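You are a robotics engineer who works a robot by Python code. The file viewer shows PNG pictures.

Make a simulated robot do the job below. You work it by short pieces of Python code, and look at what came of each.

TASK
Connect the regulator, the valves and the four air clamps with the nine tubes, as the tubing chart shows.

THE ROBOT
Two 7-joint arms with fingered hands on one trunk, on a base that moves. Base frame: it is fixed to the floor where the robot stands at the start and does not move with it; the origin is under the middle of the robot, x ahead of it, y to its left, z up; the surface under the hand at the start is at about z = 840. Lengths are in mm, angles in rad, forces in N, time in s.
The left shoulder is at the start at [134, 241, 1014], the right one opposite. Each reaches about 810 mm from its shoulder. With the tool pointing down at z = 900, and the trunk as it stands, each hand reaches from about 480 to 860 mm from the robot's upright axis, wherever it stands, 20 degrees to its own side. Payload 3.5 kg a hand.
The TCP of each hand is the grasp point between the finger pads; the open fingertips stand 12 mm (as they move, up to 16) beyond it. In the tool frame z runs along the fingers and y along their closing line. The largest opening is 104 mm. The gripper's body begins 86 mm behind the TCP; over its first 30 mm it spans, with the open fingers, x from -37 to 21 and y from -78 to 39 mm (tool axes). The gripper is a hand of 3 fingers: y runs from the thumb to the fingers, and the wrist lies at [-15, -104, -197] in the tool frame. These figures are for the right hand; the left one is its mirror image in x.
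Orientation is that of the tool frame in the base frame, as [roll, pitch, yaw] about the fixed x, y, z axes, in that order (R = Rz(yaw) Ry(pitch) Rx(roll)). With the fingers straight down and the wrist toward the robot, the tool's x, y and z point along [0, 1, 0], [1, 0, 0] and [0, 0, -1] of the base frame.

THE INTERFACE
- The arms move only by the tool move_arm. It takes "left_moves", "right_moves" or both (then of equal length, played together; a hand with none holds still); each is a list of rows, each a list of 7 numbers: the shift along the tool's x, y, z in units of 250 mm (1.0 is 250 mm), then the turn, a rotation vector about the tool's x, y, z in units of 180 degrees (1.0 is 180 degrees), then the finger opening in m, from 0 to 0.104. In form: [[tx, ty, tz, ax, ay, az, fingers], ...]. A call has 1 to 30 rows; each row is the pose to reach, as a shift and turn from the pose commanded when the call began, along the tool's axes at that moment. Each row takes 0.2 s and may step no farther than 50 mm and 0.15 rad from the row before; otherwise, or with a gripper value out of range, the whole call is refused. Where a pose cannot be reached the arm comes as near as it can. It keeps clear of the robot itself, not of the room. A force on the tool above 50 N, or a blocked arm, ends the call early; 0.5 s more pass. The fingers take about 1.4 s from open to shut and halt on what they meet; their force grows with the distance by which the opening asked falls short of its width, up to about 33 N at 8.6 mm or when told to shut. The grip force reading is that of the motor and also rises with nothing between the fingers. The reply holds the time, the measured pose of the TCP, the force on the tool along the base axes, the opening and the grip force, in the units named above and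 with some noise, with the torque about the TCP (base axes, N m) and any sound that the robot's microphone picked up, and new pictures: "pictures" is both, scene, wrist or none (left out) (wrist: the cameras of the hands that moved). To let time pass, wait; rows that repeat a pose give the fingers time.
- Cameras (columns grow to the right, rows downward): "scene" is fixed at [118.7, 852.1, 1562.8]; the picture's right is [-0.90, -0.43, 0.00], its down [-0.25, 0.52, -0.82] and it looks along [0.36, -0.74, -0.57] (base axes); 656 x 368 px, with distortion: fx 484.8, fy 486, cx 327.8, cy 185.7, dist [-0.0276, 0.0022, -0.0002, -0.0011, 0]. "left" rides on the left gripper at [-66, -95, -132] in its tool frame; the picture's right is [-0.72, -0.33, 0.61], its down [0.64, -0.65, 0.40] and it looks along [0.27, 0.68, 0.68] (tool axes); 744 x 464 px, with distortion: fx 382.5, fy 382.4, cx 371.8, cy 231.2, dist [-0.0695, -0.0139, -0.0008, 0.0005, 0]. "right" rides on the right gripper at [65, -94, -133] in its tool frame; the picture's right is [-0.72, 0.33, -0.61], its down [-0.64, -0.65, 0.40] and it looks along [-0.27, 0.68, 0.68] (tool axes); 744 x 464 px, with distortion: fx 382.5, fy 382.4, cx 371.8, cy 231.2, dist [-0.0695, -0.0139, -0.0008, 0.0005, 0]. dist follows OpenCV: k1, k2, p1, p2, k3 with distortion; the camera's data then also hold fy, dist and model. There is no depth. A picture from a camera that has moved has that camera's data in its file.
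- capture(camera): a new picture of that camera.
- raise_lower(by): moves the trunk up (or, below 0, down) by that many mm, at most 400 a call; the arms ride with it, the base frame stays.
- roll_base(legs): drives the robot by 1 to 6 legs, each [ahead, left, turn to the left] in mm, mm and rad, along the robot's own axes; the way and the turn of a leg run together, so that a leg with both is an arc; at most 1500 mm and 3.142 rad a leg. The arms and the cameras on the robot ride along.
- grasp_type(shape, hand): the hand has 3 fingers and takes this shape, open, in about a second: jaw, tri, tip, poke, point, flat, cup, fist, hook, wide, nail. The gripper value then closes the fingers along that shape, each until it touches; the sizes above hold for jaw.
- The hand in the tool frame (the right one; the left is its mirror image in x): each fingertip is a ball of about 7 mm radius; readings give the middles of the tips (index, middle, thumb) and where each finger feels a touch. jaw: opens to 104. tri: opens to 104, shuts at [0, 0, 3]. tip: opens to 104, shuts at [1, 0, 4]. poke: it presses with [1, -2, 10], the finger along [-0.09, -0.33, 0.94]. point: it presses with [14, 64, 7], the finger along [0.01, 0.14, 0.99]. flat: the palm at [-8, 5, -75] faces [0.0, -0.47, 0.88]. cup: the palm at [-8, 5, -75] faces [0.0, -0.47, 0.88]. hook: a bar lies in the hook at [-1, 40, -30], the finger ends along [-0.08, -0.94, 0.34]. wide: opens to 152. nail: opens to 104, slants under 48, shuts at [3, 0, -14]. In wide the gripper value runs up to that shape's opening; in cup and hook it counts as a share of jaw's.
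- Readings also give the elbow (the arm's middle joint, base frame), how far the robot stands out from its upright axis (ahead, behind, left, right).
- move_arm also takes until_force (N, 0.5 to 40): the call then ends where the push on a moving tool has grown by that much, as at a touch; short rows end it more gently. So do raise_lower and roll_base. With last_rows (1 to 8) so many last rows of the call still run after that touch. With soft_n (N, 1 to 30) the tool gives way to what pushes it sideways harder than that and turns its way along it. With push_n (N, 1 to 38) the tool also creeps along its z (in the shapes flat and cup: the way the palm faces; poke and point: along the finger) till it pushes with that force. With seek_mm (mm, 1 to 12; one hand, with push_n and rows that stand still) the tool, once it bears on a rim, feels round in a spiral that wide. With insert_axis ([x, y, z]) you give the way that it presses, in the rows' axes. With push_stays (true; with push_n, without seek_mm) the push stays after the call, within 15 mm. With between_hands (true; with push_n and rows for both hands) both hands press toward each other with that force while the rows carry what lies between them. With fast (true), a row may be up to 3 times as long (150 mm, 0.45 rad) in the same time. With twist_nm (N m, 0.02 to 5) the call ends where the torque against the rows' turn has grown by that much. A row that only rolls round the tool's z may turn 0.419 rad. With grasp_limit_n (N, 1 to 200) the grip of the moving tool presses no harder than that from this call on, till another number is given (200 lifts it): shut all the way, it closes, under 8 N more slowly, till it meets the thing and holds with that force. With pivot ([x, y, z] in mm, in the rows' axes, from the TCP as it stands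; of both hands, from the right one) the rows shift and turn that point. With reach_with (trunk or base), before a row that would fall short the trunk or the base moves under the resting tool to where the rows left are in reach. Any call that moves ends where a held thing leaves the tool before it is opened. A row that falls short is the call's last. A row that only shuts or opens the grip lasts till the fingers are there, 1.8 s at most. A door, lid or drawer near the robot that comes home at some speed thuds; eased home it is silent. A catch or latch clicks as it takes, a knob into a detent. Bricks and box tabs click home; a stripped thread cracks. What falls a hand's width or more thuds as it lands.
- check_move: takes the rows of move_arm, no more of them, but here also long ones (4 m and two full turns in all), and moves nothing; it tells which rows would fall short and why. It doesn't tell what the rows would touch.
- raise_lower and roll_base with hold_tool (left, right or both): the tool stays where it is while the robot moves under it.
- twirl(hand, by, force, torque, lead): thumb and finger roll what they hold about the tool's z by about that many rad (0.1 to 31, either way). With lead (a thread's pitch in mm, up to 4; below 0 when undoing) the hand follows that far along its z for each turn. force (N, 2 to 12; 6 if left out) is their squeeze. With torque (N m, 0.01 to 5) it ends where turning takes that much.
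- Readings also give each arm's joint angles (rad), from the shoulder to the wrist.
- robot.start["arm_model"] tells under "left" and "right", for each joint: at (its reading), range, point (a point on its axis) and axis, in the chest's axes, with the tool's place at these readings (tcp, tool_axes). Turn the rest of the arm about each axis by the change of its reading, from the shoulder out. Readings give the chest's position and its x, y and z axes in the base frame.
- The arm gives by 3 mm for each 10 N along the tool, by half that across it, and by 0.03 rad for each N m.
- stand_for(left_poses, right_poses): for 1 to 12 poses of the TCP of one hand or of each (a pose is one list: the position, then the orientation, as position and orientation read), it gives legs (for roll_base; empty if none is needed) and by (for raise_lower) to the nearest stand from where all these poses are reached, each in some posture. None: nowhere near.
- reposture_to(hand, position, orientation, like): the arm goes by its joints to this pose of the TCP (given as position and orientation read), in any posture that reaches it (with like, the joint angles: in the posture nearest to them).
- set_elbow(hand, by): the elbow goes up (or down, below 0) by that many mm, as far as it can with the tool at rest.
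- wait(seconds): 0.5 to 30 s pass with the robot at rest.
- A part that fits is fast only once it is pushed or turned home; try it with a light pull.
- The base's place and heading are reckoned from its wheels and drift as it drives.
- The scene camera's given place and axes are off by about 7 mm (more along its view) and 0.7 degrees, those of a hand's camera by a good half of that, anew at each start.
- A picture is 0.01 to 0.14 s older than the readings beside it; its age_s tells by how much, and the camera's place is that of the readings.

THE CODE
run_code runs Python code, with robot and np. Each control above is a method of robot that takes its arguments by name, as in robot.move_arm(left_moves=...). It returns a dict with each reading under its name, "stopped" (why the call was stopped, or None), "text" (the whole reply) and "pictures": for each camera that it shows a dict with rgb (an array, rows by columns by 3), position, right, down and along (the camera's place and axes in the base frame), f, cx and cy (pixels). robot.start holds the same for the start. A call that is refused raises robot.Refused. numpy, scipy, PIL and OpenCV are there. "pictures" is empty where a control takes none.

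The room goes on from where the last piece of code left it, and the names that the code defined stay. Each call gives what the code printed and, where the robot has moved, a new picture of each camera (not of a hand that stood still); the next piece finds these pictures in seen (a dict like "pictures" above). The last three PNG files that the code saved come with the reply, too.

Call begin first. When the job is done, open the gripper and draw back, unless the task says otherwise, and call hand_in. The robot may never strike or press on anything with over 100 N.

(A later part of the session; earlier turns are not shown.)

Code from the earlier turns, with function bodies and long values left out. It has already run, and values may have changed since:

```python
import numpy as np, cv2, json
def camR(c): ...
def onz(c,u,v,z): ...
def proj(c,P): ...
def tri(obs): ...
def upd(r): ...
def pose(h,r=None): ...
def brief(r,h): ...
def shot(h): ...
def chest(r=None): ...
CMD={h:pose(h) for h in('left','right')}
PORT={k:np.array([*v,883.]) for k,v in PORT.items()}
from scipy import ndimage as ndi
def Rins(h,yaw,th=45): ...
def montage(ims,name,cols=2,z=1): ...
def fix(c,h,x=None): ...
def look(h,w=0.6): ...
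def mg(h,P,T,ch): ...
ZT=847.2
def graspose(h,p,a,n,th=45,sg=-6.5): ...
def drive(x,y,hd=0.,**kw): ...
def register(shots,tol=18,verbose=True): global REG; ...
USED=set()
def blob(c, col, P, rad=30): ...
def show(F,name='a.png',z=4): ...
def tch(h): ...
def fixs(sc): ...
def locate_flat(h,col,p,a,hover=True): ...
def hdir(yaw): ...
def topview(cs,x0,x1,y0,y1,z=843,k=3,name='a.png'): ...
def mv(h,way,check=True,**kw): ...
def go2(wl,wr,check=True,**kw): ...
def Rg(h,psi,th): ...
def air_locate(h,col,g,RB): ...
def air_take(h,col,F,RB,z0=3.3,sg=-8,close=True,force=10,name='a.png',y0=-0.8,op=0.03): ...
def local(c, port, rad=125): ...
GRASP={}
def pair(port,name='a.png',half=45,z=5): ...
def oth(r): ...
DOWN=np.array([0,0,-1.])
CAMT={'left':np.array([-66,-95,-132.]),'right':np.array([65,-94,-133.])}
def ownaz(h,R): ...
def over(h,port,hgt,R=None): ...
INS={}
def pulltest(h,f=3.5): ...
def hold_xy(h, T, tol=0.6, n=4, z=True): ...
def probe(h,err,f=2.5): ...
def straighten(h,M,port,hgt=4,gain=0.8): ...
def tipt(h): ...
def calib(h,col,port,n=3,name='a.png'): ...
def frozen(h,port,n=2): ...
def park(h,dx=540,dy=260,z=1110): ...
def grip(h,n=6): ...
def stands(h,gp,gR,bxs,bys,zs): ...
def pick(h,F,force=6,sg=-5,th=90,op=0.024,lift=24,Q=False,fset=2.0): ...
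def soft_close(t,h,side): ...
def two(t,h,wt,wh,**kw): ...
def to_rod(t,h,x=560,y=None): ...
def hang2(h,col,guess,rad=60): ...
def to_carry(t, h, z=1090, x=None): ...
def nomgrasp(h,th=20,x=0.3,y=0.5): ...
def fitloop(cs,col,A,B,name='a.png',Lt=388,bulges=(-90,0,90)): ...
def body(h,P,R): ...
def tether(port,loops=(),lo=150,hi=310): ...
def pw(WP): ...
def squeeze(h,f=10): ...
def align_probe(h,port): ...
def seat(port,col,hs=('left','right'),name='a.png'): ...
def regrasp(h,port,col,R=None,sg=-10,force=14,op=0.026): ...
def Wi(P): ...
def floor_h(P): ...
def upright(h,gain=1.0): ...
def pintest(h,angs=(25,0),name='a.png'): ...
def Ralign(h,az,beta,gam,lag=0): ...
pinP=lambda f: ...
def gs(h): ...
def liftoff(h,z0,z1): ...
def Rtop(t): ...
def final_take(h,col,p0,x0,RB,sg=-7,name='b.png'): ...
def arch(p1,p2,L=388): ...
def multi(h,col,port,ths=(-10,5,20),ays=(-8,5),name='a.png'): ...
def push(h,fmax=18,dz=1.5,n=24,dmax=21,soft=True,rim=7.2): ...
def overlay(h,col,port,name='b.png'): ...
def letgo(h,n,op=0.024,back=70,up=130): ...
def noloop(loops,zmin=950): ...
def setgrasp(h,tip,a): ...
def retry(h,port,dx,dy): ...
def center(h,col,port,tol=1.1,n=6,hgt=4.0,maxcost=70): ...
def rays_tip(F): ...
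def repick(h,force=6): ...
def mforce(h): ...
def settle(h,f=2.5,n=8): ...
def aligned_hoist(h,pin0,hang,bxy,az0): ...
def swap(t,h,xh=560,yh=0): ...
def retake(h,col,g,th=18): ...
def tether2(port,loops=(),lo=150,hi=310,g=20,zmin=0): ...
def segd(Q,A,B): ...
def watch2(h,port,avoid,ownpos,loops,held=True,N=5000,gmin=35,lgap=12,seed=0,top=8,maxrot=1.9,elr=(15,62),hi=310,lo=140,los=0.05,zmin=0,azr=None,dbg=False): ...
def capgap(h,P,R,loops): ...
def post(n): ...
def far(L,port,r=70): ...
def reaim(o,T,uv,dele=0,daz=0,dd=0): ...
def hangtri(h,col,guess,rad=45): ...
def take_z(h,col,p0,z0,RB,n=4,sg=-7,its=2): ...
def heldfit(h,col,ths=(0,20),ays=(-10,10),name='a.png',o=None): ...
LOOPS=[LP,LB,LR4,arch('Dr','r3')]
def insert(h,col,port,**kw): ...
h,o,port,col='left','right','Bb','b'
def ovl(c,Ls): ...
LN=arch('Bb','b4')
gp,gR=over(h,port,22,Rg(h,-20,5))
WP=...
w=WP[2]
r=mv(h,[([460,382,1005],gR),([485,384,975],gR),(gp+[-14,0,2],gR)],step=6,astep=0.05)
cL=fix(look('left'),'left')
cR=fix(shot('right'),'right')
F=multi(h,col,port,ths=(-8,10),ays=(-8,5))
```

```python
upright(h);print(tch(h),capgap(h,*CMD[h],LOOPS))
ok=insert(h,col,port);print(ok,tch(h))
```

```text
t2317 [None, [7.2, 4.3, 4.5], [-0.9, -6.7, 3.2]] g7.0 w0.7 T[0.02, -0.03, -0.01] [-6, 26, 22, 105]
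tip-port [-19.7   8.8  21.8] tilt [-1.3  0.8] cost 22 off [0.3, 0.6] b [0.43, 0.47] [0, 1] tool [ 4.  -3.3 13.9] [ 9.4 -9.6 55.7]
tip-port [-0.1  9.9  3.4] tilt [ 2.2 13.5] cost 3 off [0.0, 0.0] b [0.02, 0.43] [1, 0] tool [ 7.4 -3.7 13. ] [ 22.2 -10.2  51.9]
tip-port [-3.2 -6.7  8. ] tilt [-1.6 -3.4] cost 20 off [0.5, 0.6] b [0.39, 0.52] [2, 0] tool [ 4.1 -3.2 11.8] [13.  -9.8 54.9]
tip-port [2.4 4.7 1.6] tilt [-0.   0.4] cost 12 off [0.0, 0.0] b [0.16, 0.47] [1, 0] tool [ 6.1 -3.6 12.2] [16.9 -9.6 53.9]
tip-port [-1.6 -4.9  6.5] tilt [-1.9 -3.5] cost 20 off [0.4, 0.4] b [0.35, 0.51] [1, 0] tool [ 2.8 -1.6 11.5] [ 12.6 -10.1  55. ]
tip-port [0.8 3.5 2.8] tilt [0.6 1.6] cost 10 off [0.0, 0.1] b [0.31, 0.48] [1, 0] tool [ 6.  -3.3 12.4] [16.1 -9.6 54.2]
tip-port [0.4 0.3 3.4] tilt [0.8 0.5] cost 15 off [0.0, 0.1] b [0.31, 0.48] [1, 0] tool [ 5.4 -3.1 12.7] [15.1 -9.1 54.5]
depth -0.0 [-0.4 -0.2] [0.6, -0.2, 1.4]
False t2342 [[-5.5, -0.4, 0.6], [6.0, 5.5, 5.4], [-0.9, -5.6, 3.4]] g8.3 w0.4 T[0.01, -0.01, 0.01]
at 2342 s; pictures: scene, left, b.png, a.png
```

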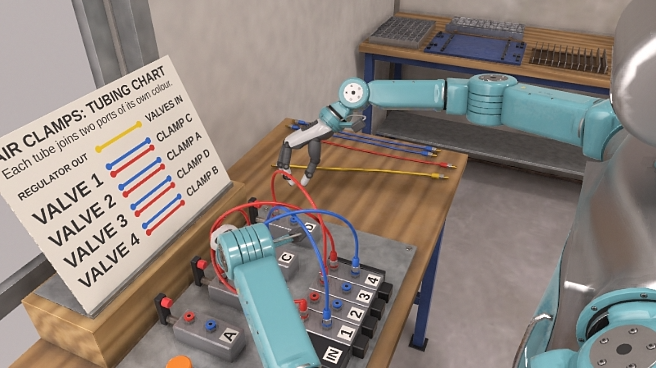

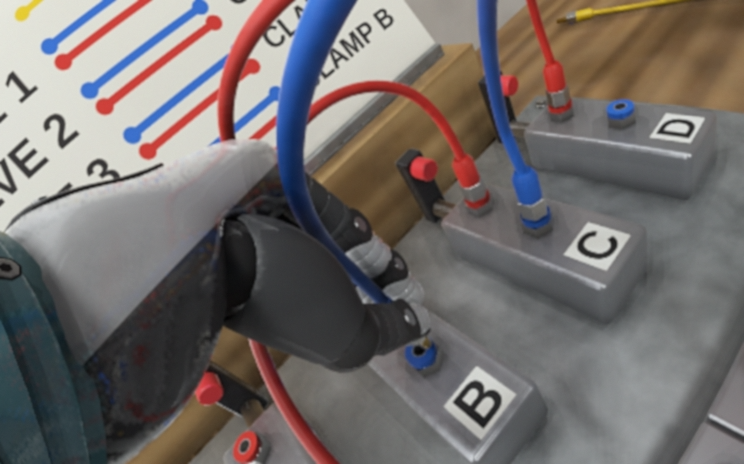

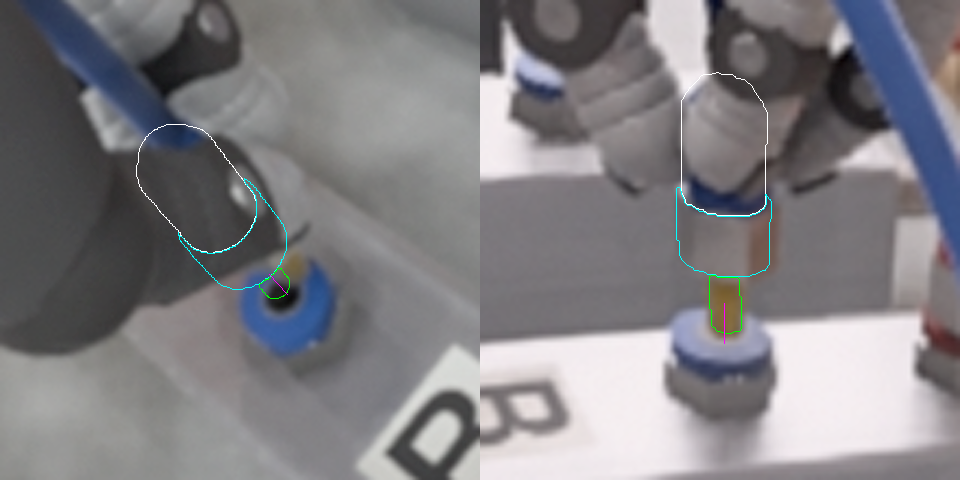

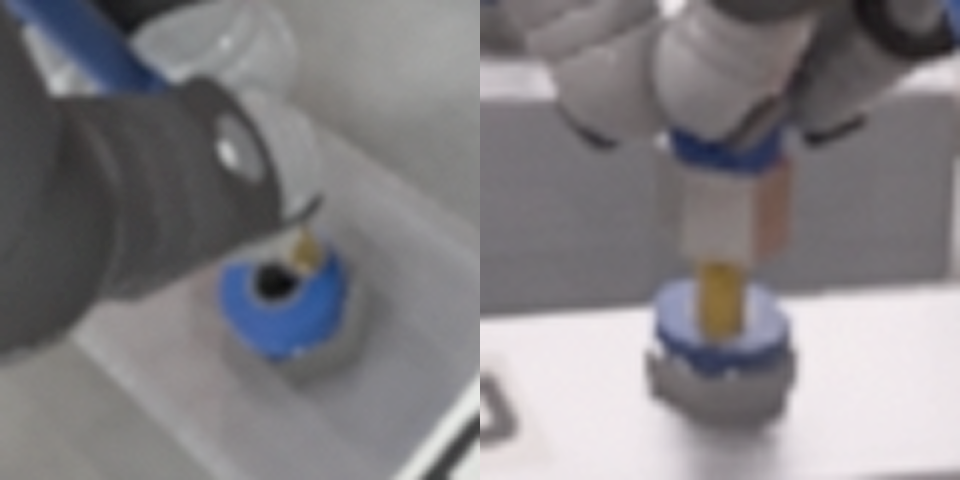

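```python
cL=fix(look('left'),'left');cR=fix(shot('right'),'right')
for c in (cL,cR):
    u,v=proj(c,PORT[port])[0];print(u,v)
u,v=proj(cL,PORT[port])[0];u,v=int(u),int(v)
print(cL['rgb'][v-16:v-2:2,u:u+16:2].reshape(7,-1))
```

```text
            v=View(c,col,p,a,9+grow,occf(caps,p,a,-0.9),3);oc=v.occ;v.occ=None;v.weights(p,a,DIM,0,grow)
            f=v.im.astype(np.float32);q=(f[...,1]-f[...,2])/(f[...,1]+12)*np.clip(((f[...,1]+1)/(f[...,0]+1)-0.45)/0.1,0,1)
            reg0=v.dn(cast(v.o,v.d,p,a,[(9,25+grow,2.5+grow,1)])[0]>0)*(1-yelmask(v.im))
            if col=='y': reg0=reg0*(1-v.dn(cast(v.o,v.d,p,a,[(-20,4,8,1)])[0]>0))
            reg=reg0*(1-oc)
            ex=(v.rend(p,a,DIM)[2]*(1-oc)).sum()/v.sc**2;v.hi=0
            if ex>4 and (reg>.5).sum()>10:
                v.hi=hi=np.sort(q[reg>.5])[-max(3,int(0.2*ex*v.sc**2))];v.B=np.clip((q-0.42*hi)/(0.35*hi),0,1)
            v.wb=reg*(v.hi>0.3);v.bfrac=v.hi
            h1=np.sort((q*reg0).ravel())[-6];v.B1=np.clip((q-0.6*h1)/(0.25*h1+1e-6),0,1)*reg0*(ex<14)*(col!='y')*(h1>0.11);v.bfrac=max(v.hi,h1)
            v.wc=v.wc*v.dn(cast(v.o,v.d,p,a,[(-24,6,7+grow,1)])[0]>0);v.wn=(1-occf(caps,p,a,1.8)(v))*v.dn(cast(v.o,v.d,p,a,[(-12,8,8+grow,1)])[0]>0)*(1-ndi.binary_dilation(sum(cmask(v.im,k_) for k_ in 'rby' if k_!=col and k_!='y')>0,iterations=2));vs.append(v)
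                r.append(g(np.maximum(g(c_,.7)-v.C,0)*v.wn,k).ravel()/v.sc*0.9)
                if v.B1.sum()>3: r.append(np.maximum(g(v.B1,k)-g(b_,k),0).ravel()/v.sc*5)
            r.append(oo.ravel()/sh*0.5)
            r.append(np.array([(np.linalg.norm(np.cross(t-pp,aa))-(6.7 if (t-pp)@aa<1 else 7.3))/0.9 for t in tw]))
            if prior: r.append(np.array(prior(pp,aa),float))
            return np.concatenate(r)
        x,cost,H=gn(f,np.zeros(5+2*n),np.full(5+2*n,0.3+0.2*sig),8);p,a,off=un(x)
    return dict(p=p,a=a,D=dict(DIM),cost=cost,vs=vs,off=[dv(i,off[i]) for i in range(n)],dr=np.zeros(n))

419.93588116679996 351.5289400082812
98.50795575107651 101.29891837991693
[[ 41  41  41  69  70  70  66  66  65  68  66  64  88  86  83 102 101 100  99  97  98  97  96  95]
 [ 47  47  45  65  65  64  88  87  84  96  92  83  95  89  78  98  94  92  97  94  96  95  93  93]
 [ 86  86  83 102 101  97 110 108 100 100  91  73  90  78  57  88  81  74  85  83  85  89  87  89]
 [109 108 104 112 111 104 105  99  86  88  77  51  84  71  43  80  71  56  75  74  73  79  79  85]
 [101 100  97 112 109 102  97  88  70  83  71  42  77  65  38  72  63  47  65  64  67  55  60  77]
 [ 65  65  65  83  80  77 100  90  74  99  87  61  73  62  41  65  58  49  53  58  72  37  49  81]
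 [ 24  23  25  38  37  40  69  65  60  92  85  74  78  72  67  59  61  73  35  49  83  25  44  85]]
at 2343 s; pictures: scene
```

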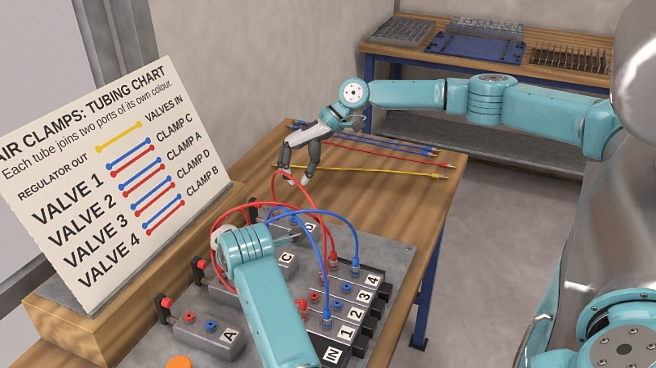

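```python
def stemtip(c,guess,a,rad=9,r=2.3):
    sc=c['f']/((guess-c['position'])@camR(c))[2];k=4;u,v=proj(c,guess-a*3)[0];w=int(rad*sc)+3;u0,v0=int(u)-w,int(v)-w
    im=cv2.copyMakeBorder(c['rgb'],60,60,60,60,cv2.BORDER_CONSTANT)[v0+60:v0+60+2*w,u0+60:u0+60+2*w]
    f=cv2.resize(im,None,fx=k,fy=k,interpolation=cv2.INTER_CUBIC).astype(np.float32)
    q=(f[...,1]-f[...,2])/(f[...,1]+12)*np.clip(((f[...,1]+1)/(f[...,0]+1)-0.5)/0.1,0,1);q=cv2.GaussianBlur(q,(0,0),1.5)
    Y,X=np.mgrid[:q.shape[0],:q.shape[1]];X=(X+.5)/k-.5+u0;Y=(Y+.5)/k-.5+v0;q=q*(np.hypot(X-u,Y-v)<rad*sc)
    hi=q.max();m=q>0.55*hi;lab,n=ndi.label(m);m=lab==lab.ravel()[np.argmax(q)]
    e=proj(c,guess+a*5)[0]-proj(c,guess)[0];e/=np.linalg.norm(e);t=np.array([-e[1],e[0]]);S=X[m]*e[0]+Y[m]*e[1];Tt=X[m]*t[0]+Y[m]*t[1]
    d=guess-c['position'];d/=np.linalg.norm(d);s=np.percentile(S,99)-r*abs(d@a)*sc*0.85;sel=S>s-3.5*sc;tt=(np.percentile(Tt[sel],3)+np.percentile(Tt[sel],97))/2
    return s*e+tt*t,hi,np.ptp(Tt[sel])/sc,np.ptp(S)/sc
def direct(h,port,name='b.png',guess=None):
    o='left' if h=='right' else 'right';upd(robot.wait(seconds=.5));raw_=[fix(shot(h),h),fix(shot(o),o)];cs,ns=zip(*[local(c,port) for c in raw_]);P,R=pose(h);P=P+cs[0]['position']-raw_[0]['position']
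    g=P+R@tipt(h) if guess is None else guess;a=R@GRASP[h][1];S=[stemtip(c,g,a) for c in cs];T,e=tri([(c,*s[0]) for c,s in zip(cs,S)]);ims=[]
    for c,s in zip(cs,S):
        sc=c['f']/((T-c['position'])@camR(c))[2];u,v=proj(c,T)[0];k=480/(44*sc);M=np.array([[k,0,240-k*u],[0,k,240-k*v]]);im=(255*(cv2.warpAffine(c['rgb'],M,(480,480),flags=cv2.INTER_CUBIC)/255.)**.75).astype(np.uint8)
        px=lambda q:tuple(int(round(x)) for x in M@[q[0],q[1],1]);cv2.drawMarker(im,px(s[0]),(0,255,0),cv2.MARKER_CROSS,14);cv2.line(im,px(proj(c,PORT[port])[0]),px(proj(c,PORT[port]+[0,0,5])[0]),(255,0,255));ims.append(im)
    montage(ims,name,2);print('direct tip-port',T-PORT[port],'res',e,[np.round(s[1:],2).tolist() for s in S],[len(x) if x else 0 for x in ns],'tool tip',R.T@(T-P))
    return dict(err=T-PORT[port],res=max(e),tt=R.T@(T-P),a=a,S=S)
p,R=CMD[h];mv(h,(p+[0,0,6],R),step=2)
D=direct(h,port)
```

```text
direct tip-port [-1.  -4.6  8. ] res [0.1, 0.1] [[0.4, 3.37, 3.43], [0.54, 4.92, 8.95]] [1, 0] tool tip [ 5.8 -7.  35.4]
at 2344 s; pictures: scene, left, b.png
```

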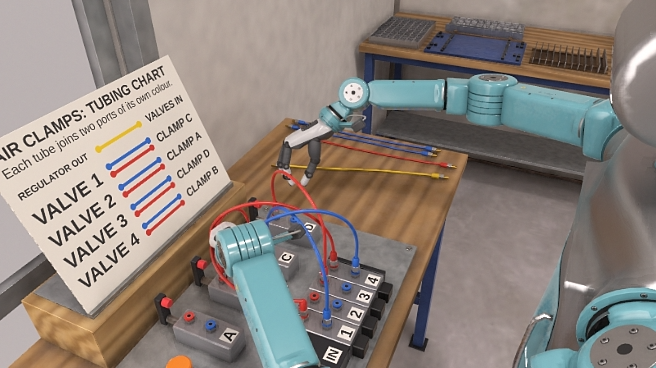

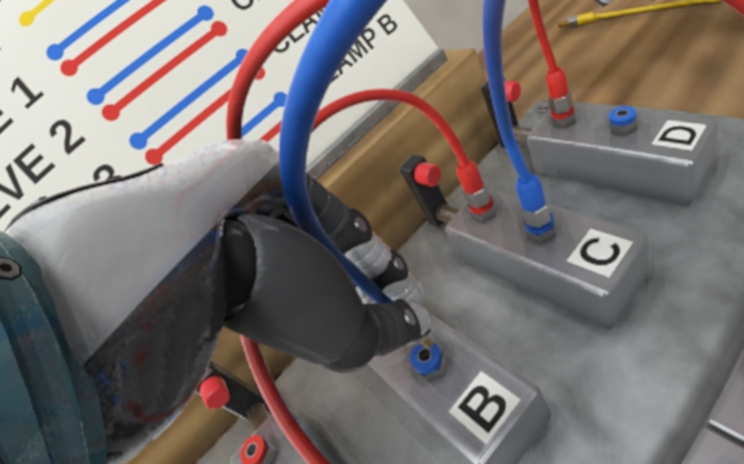

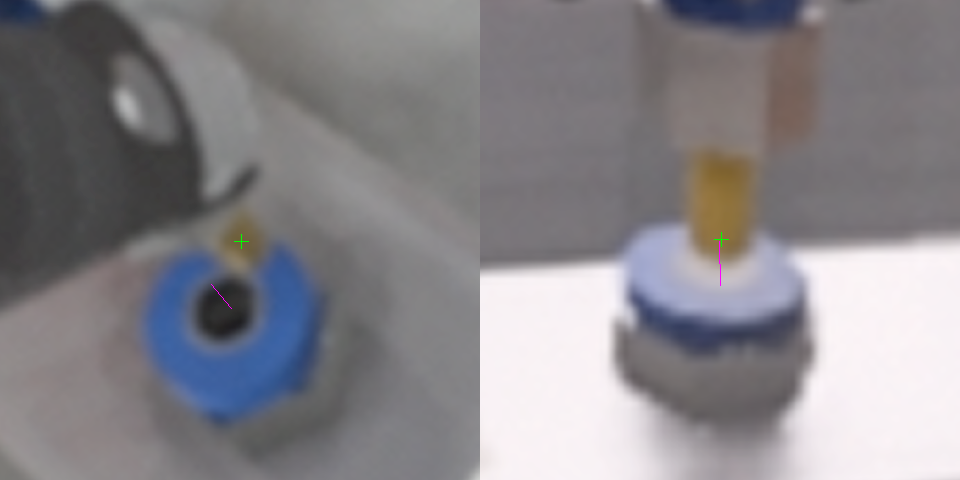

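```python
def dcenter(h,port,tol=0.9,n=5,hgt=4.0,D=None):
    D=D or direct(h,port)
    for i in range(n):
        if D['res']>2.5 or min(s[1] for s in D['S'])<0.2: print('unsure');return None
        e=D['err'];setgrasp(h,D['tt'],GRASP[h][1])
        if i>0 and np.linalg.norm(e[:2])<tol and e[2]<hgt+3: return D
        p,R=CMD[h];q=p-e*[.95,.95,1]+[0,0,hgt];way=[(p+[0,0,hgt+4-e[2]],R)] if e[2]<hgt+3 else []
        mv(h,way+[(q+[0,0,4],R),(q+[0,0,4],R)],step=4);mv(h,(q,R),step=1.25);D=direct(h,port)
    return D if np.linalg.norm(D['err'][:2])<1.6 else None
def dinsert(h,port,**kw):
    M=dcenter(h,port,**kw)
    if M is None: print('not centred');return False
    P=pose(h)[0];INS['Z0']=P[2]-M['err'][2];p,R=CMD[h]
    r=mv(h,(p+[0,0,-M['err'][2]-10],R),step=1.0,until_force=2.5);d=INS['Z0']-pose(h)[0][2];print('depth %.1f'%d,(pose(h)[0]-P)[:2],r[h+'_contact_force']);ok=False
    if d>2.0:
        ok=push(h)
        if ok: ok=pulltest(h)
    pair(port,half=30);return ok
setgrasp(h,D['tt'],[11,-10,55]);print(pose(h)[1]@GRASP[h][1]*57.3);upright(h)
ok=dinsert(h,port);print(ok,tch(h))
```

```text
[ -1.5  -3.2 -57.2]
direct tip-port [-0.4 -5.4  7.9] res [0.3, 0.3] [[0.37, 3.15, 3.35], [0.52, 4.47, 8.23]] [1, 0] tool tip [ 5.7 -6.4 35.5]
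direct tip-port [-0.3 -0.7  4.4] res [0.5, 0.5] [[0.36, 3.1, 3.76], [0.49, 4.37, 8.03]] [1, 0] tool tip [ 6.3 -8.1 34. ]
depth 0.5 [-1.   2.1] [0.5, 0.2, -0.2]
False t2351 [[-4.9, -0.2, 0.2], [6.2, 5.7, 5.0], [-1.0, -7.0, 2.8]] g9.0 w0.6 T[-0.02, -0.04, -0.01]
at 2351 s; pictures: scene, left, b.png, a.png
```

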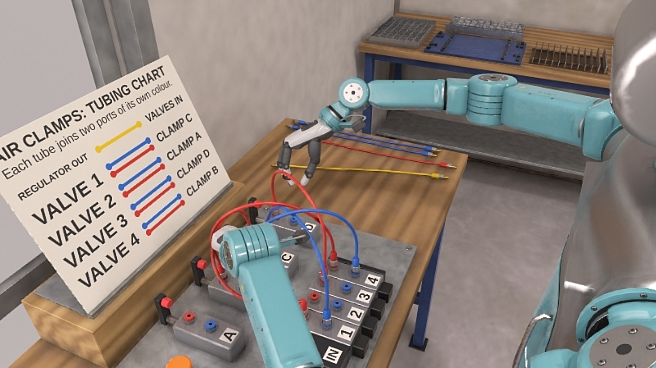

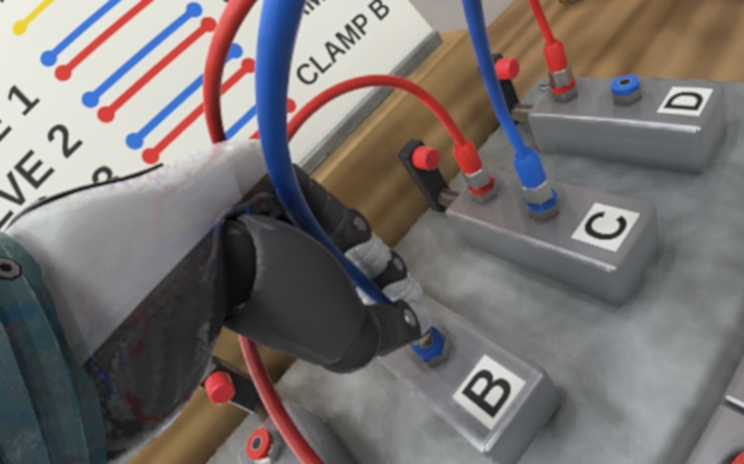

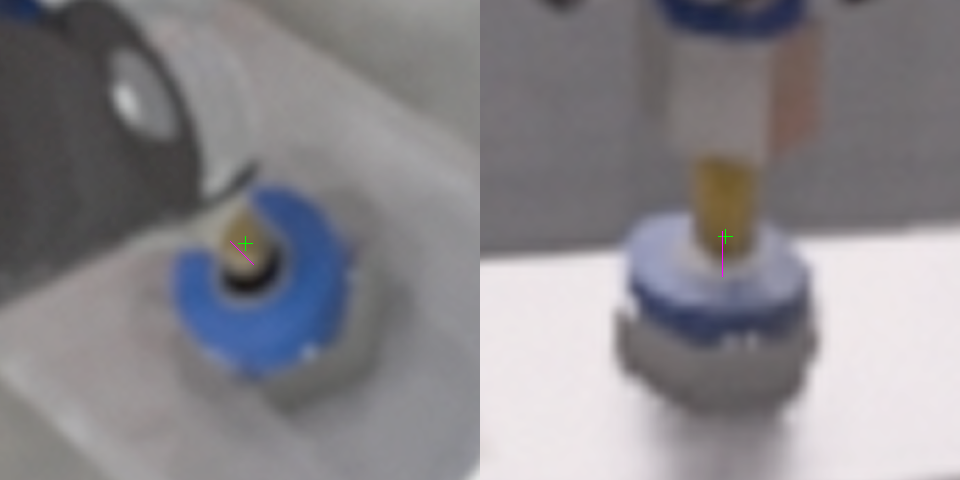

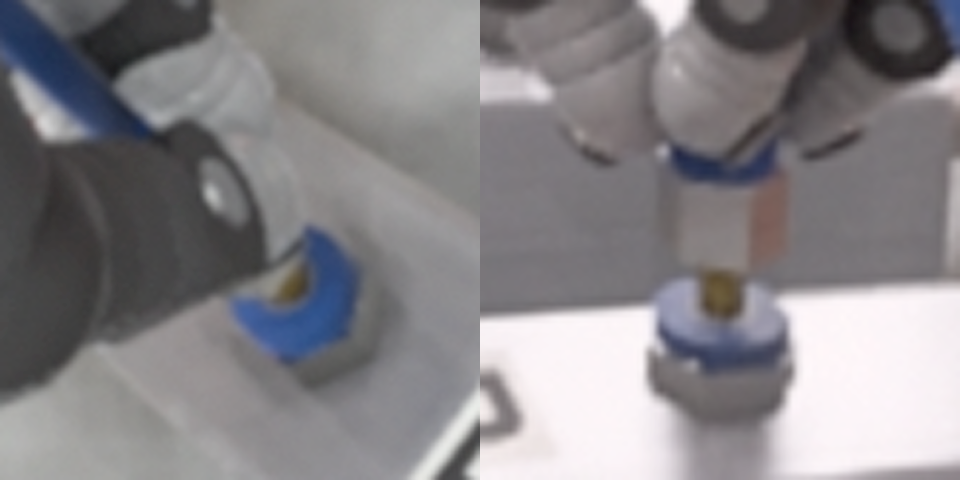

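```python
INS['Z0']+=2
ok=push(h)
if ok: ok=pulltest(h)
pair(port,half=30);print(ok)
```

```text
d2.7 F1.7  | d4.4 F3.0  | d6.2 F3.9  | d6.4 F3.8  | d6.8 F4.4  | d7.1 F6.5  | d8.4 F7.7  | d8.6 F8.0  | d8.0 F9.5  | d8.4 F9.7  | d10.6 F12.4  | d13.6 F9.8 ['heard: snap'] | t2360 [None, [7.0, 4.5, 4.9], [-1.9, -5.5, 3.4]] g10.1 w0.2 T[0.04, -0.06, 0.0]
pull [1.61, -0.63, -3.94] rise 1.8 True
True
at 2367 s; pictures: scene, left, a.png
```

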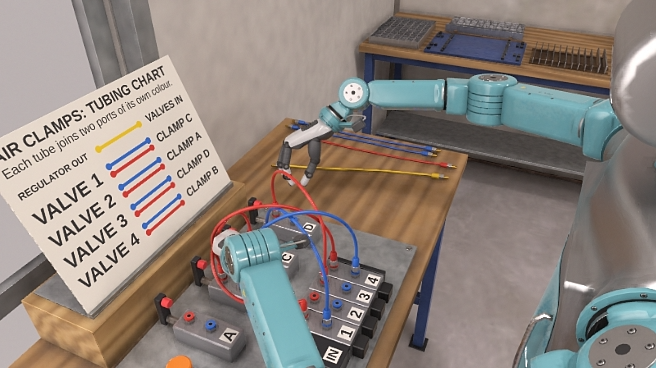

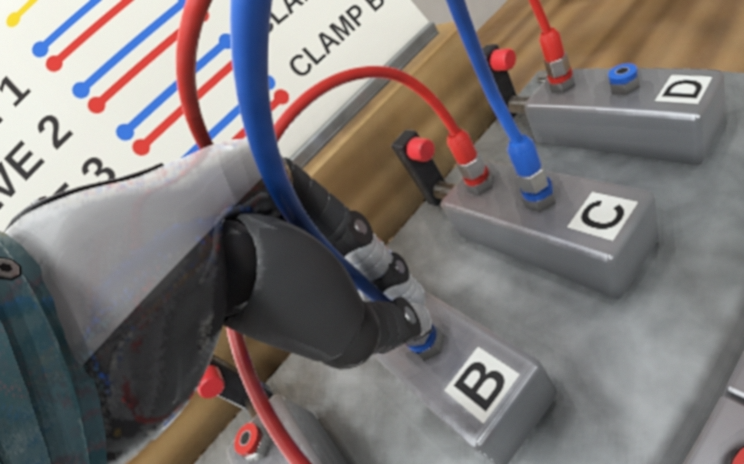

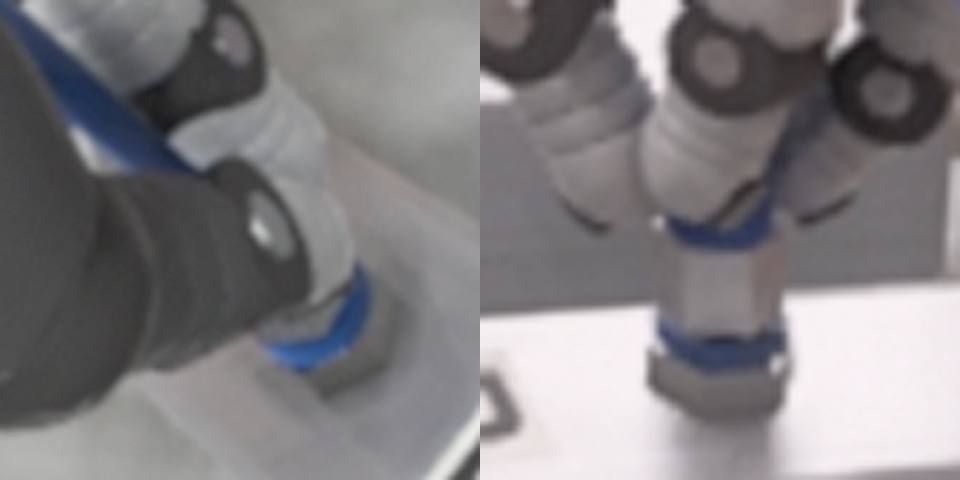

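```python
USED.add('Bb')
p,R=CMD[h];mv(h,[(p,R,0.028),(p,R,0.028)],strict=False)
r=mv(h,[(p+[0,0,10],R),(p+[4,22,26],R),(p+[-12,32,55],R),(p+[-45,30,115],R),(p+[-60,30,215],R)],step=10);print(brief(r,h),oth(r))
p,R=CMD[o];mv(o,(p+[-40,-90,110],R),step=18)
cL=fix(look('left'),'left')
```

```text
t2374 left p[ 450.7  415.1 1144.6] F[-0.6  0.7  0. ] w29.2 g0.0 stop:None []
at 2376 s; pictures: scene, right, left
```

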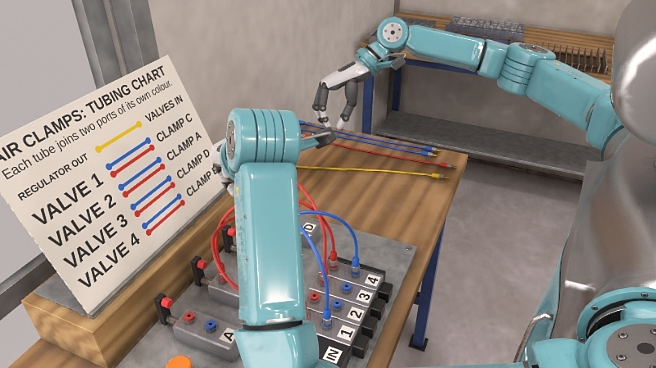

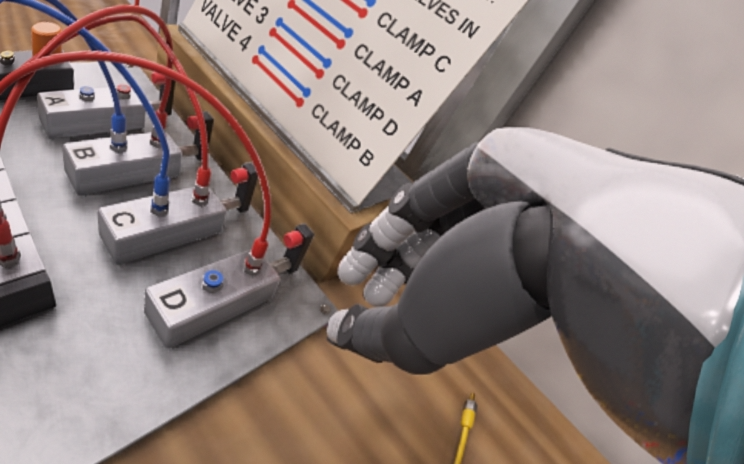

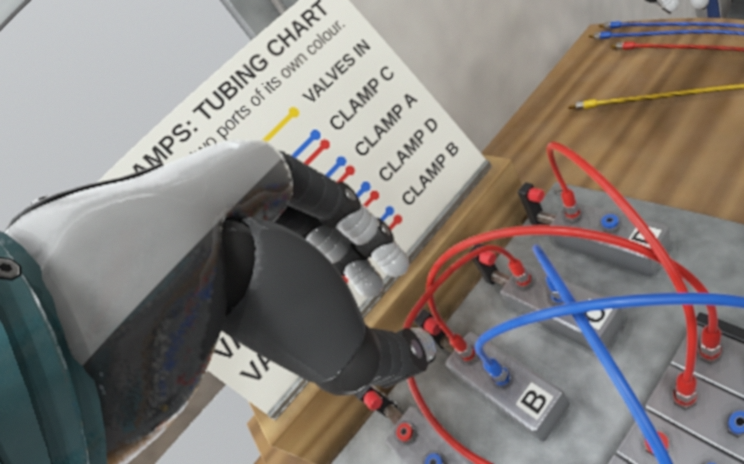

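```python
go2((np.array([380,560,1170.]),Rg('left',0,15)),(np.array([450,20,1070.]),Rg('right',0,10)),step=25,astep=0.1)
drive(-175,-5)
sc=fixs(shot('scene'))
b=blob(sc,'r',np.array([318,-289,847.]),40);P0=onz(sc,b[0],b[1],ZT+1);print(P0)
F=locate_flat('right','r',P0+hdir(183)*9,hdir(183));show(F,'b.png')
gp,gR=graspose('right',F['p'],F['a'],DOWN,90,-5);print(gp,mg('right',gp,gR,chest()))
```

```text
base [-169.7, -5.5, 0.012] None []
[566.1 -54.2 848.2]
Traceback (most recent call last):
  File "code272", line 5, in <module>
    F=locate_flat('right','r',P0+hdir(183)*9,hdir(183));show(F,'b.png')
  File "code49", line 10, in locate_flat
    mv(h,(gp-gR@[30*m,25,65],gR,0.03),quiet=True)
    ~~^^^^^^^^^^^^^^^^^^^^^^^^^^^^^^^^^^^^^^^^^^^
  File "code79", line 8, in mv
    try: need(h,way,45)
         ~~~~^^^^^^^^^^
  File "code78", line 31, in need
    if not t.startswith('every'): raise RuntimeError('unreachable: '+t[:330])
                                  ^^^^^^^^^^^^^^^^^^^^^^^^^^^^^^^^^^^^^^^^^^^
RuntimeError: unreachable: right hand would fall short: row 1 (row 1: the arm is stretched; short by 87.0 mm and 0.401 rad; no clear posture reaches the last pose from here; it does with the base 71.0 mm ahead and 71.0 to the left and the trunk moved by -300.0; with reach_with the robot looks for a place from which the rows are in reach)
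right fingertips
at 2381 s; pictures: scene, right, left
```

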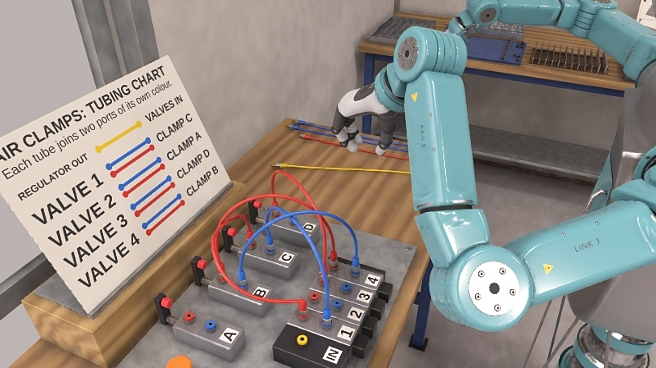

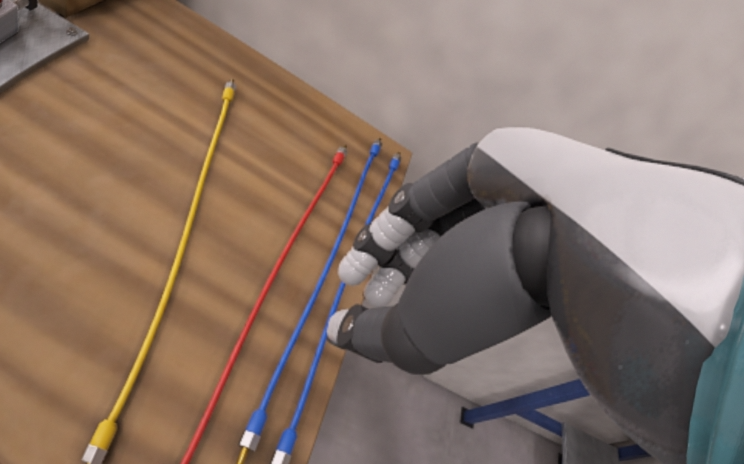

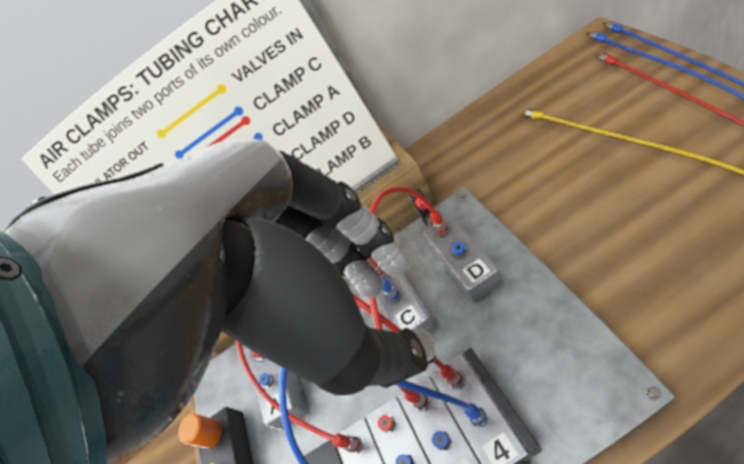

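```python
F=locate_flat('right','r',np.array([308,-289,ZT]),hdir(183));show(F,'b.png')
gp,gR=graspose('right',F['p'],F['a'],DOWN,90,-5);print(gp,mg('right',gp,gR,chest()))
c=fix(shot('right'),'right');topview([c],270,470,-400,-170)
```

```text
p[ 315.9 -282.4  847.5] a[-57.   -6.    0.2] cost 4.9 off[0.0] dr[0.1] b[0.95]
[ 320.5 -282.4  851.1] 0.36
at 2385 s; pictures: scene, right, b.png, a.png
```

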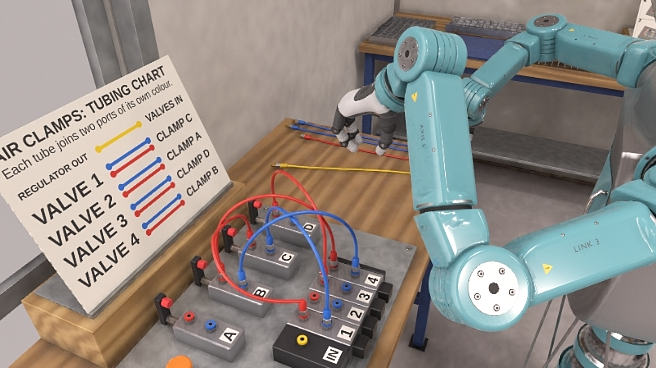

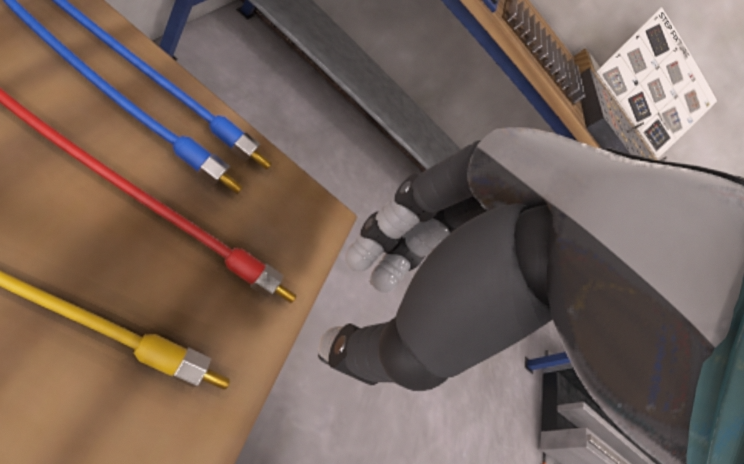

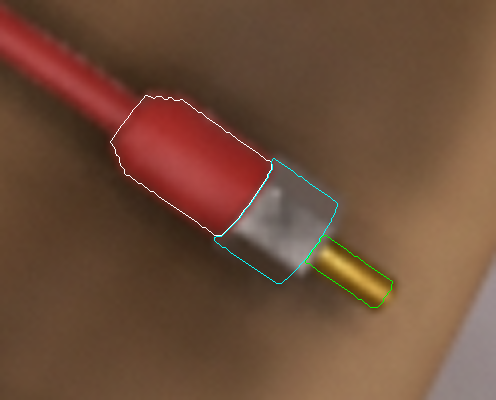

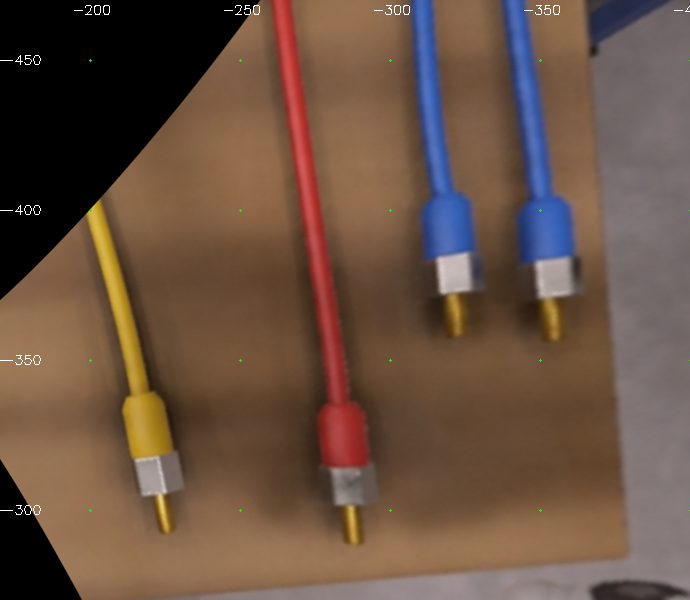

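```python
T=pick('right',F)
if T is None or np.nanmax(T[:,2])>6.3 or np.nanmean(T[:,2])>5.0: T=repick('right')
```

```text
t2389 right p[ 321.9 -282.8  852.5] F[-0.3  0.   0.4] w24.3 g0 [ 320.5 -282.4  850.8]
z 852.5 F 0.4 --o | z 851.9 F 2.2 -oo | 
t2392 right p[ 319.8 -280.5  852.6] F[-0.1  0.7  2.2] w9.6 g2.
touch  [[9.0, 6.0, 5.0], [-8.0, 6.0, 6.8], [0.1, -8.5, 5.1]] tips [[9.0, 10.6, 3.9], [-8.3, 9.5, 4.1], [0.6, -13.9, 3.0]] w 7.3 7.3
z 853.4 F -0.1 --- | z 852.7 F 0.9 --- | z 852.6 F 2.3 o-- | z 852.5 F 5.1 --o | z 852.0 F 6.6 o-o | 
t2406 right p[ 321.3 -283.2  853.3] F[ 1.2 -3.   6.9] w8.3 g6.
touch  [[9.1, 5.1, 5.1], [-8.9, 5.9, 5.9], [-0.8, -8.0, 4.8]] tips [[9.3, 10.9, 4.6], [-8.7, 11.6, 4.0], [-0.5, -13.8, 3.3]] w 7.9 7.9
at 2410 s; pictures: scene, right
```

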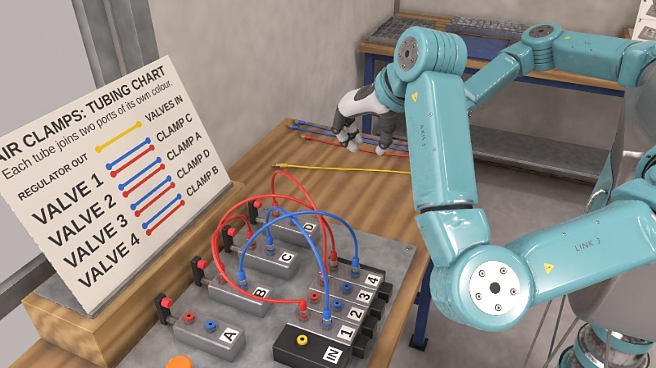

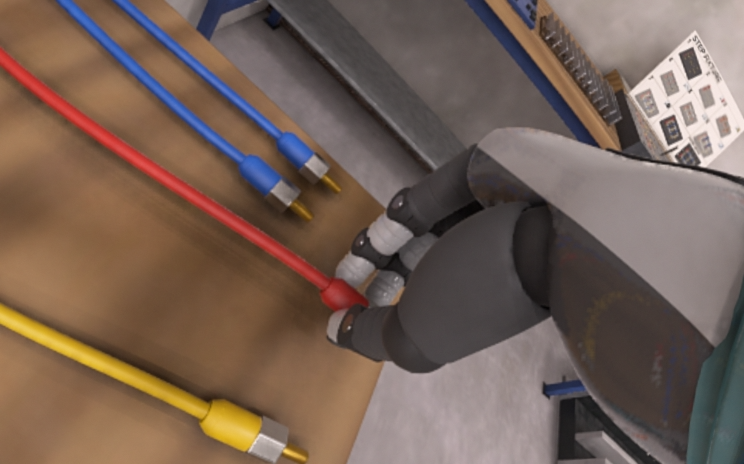

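```python
T=repick('right')
```

```text
z 853.1 F 0.6 --- | z 852.9 F 2.0 o-o | z 852.0 F 4.1 --o | z 852.4 F 5.5 oo- | z 851.6 F 8.7 ooo | 
t2421 right p[ 321.6 -279.9  852.1] F[-0.3  2.6  8.8] w4.8 g0.
touch  [[9.2, 4.2, 4.4], [-8.0, 5.1, 6.3], [-1.2, -9.0, 5.0]] tips [[9.2, 9.5, 3.9], [-9.6, 10.7, 4.2], [-0.8, -14.6, 4.5]] w 6.0 6.0
at 2424 s; pictures: scene
```

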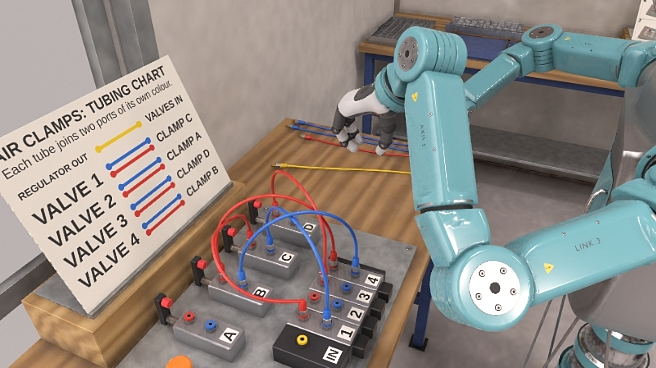

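```python
aligned_hoist('right',(752,-254),(560,-215),(-110,-150),4)
mv('left',([470,-5,1120],Rins('left',-85,45)),step=20,astep=0.1)
P,R=pose('right');top=P+R@[15,-1,4];c,g=hang2('left','r',top-[0,0,400],50);print(top,g,gs('right'))
```

```text
z [4.0, 7.5, 4.6] w6.0 | z [5.4, 6.0, 4.8] w6.4 | base [-111.0, -153.0, 0.003] None []
z [3.7, 5.4, 5.1] w7.0 | z [3.8, 6.0, 5.4] w7.5 | z [3.9, 5.5, 5.1] w6.1 | z [3.7, 5.6, 4.4] w6.6 | z [3.8, 6.3, 4.1] w7.0
[ 563.7 -226.5 1350. ] [ 561.5 -228.   944.2] z [5.0, 6.8, 5.2] w5.3
at 2462 s; pictures: scene, right, left
```

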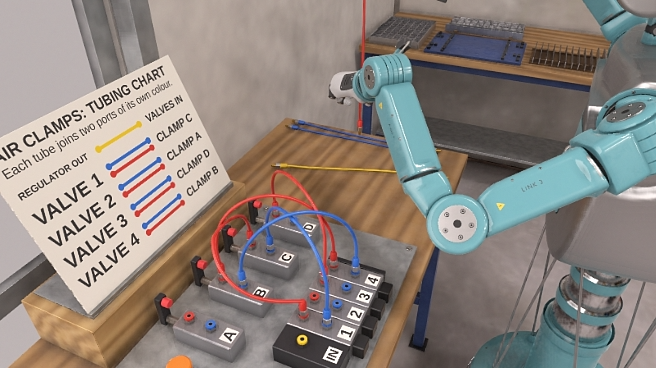

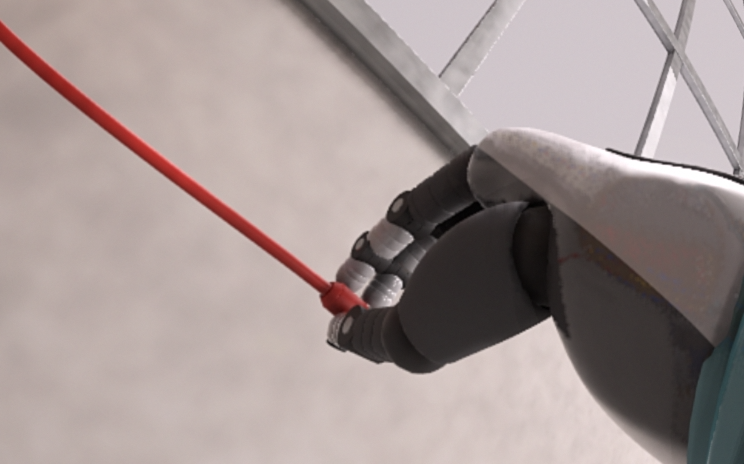

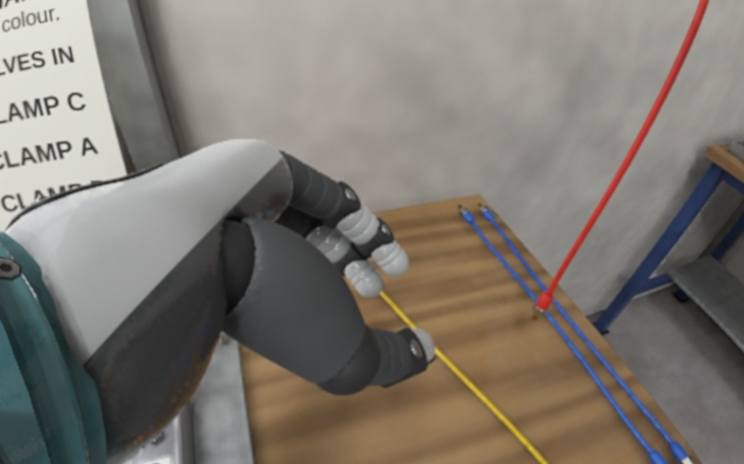

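```python
g=g-[0,0,9];RB=Rg('left',0,20)
F=air_locate('left','r',g,-90);F2=air_take('left','r',F,RB,close=False);print(gs('right'))
cst,e=take_z('left','r',F2['p'],F['p'][2],RB,n=2,sg=-7.5)
if cst<15 and np.linalg.norm(e)<3.5: soft_close('left','right',-1)
```

```text
hang [0.0, 0.0] p[ 562.9 -230.3  931.7] a[ -0.2   0.3 -57.3] cost 8.4 off[0.2, 0.2] dr[-0.  -0.1] b[0.65, 0.68]
3 views p[ 562.1 -229.3  932.2] a[ -0.4   0.4 -57.3] cost 9.1 off[0.9, 0.2, 0.6] dr[-0.1 -0.2 -0.1] b[0.64, 0.69, 0.07]
near p[ 562.4 -226.   932.4] a[  0.4  -0.3 -57.3] cost 2.0 off[0.0] dr[-0.5] b[0.0]
nudge [3.6 1.8 0.9]
z [5.6, 6.1, 4.8] w5.3
[ 561.6 -227.   931.7] e [-1.  -1.7 -1.3] ptp [0. 0. 0.] cost 5.9
[ 560.2 -228.2  931.7] e [-1.5 -2.3  0.7] ptp [0.  0.2 0. ] cost 1.8
t2486 [None, [7.1, 6.6, 4.0], [1.7, -6.0, 3.1]] g2.1 w6.3 T[-0.02, 0.02, 0.01] t2486 [[9.5, 3.6, 5.7], [-9.6, 4.0, 6.9], [-0.8, -8.9, 5.3]] g5.5 w5.3 T[-0.02, 0.0, 0.0]
t2487 [None, [7.0, 6.4, 4.7], [2.1, -6.8, 3.1]] g2.1 w5.9 T[0.01, -0.03, -0.03]
t2488 [[-2.8, 2.8, 0.7], [5.6, 6.2, 4.5], [2.6, -7.6, 3.4]] g4.6 w6.9 T[-0.01, 0.0, -0.04]
t2489 [[-4.4, 0.4, 0.6], [6.8, 7.1, 4.7], [1.0, -5.1, 3.0]] g9.5 w4.2 T[0.03, -0.04, 0.02]
t2489 [[9.1, 4.5, 5.0], [-9.1, 3.6, 6.0], [-0.9, -9.0, 5.2]] g5.7 w5.7 T[0.0, -0.01, -0.03]
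at 2489 s; pictures: scene, right, left
```

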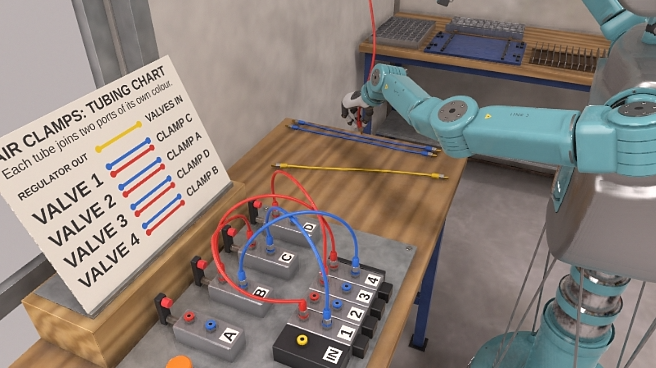

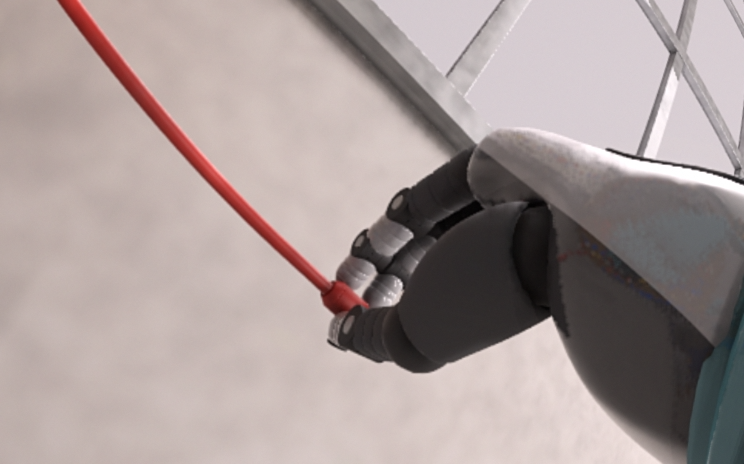

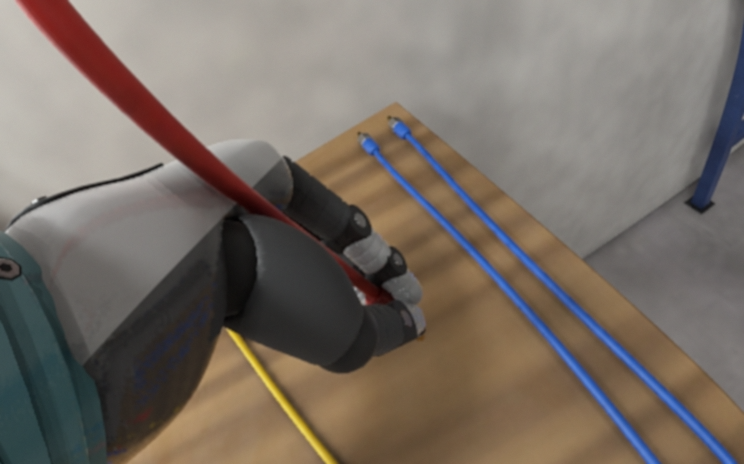

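```python
swap('left','right',560,-165)
print(gs('left'))
P0,e=hangtri('right','r',np.array([552,-182,945.]))
```

```text
z [None, 3.4, 3.3] w3.6 | z [4.9, 6.0, 4.7] w7.2
z [None, 4.1, 2.7] w3.6 | z [4.9, 5.6, 4.8] w6.3
z [None, 3.5, 3.3] w3.6 | z [5.3, 6.2, 4.4] w6.3
z [None, 5.2, 3.0] w3.7 | z [4.9, 5.9, 5.7] w6.3
z [None, 4.3, 2.4] w3.7 | z [5.7, 6.1, 5.2] w6.3
z [None, 4.0, 2.8] w3.7 | z [5.2, 6.6, 5.0] w5.4
z [None, 3.9, 3.7] w3.7
hangtri [ 552.1 -180.1  961. ] [0.5, 0.5]
at 2511 s; pictures: scene, right, left
```

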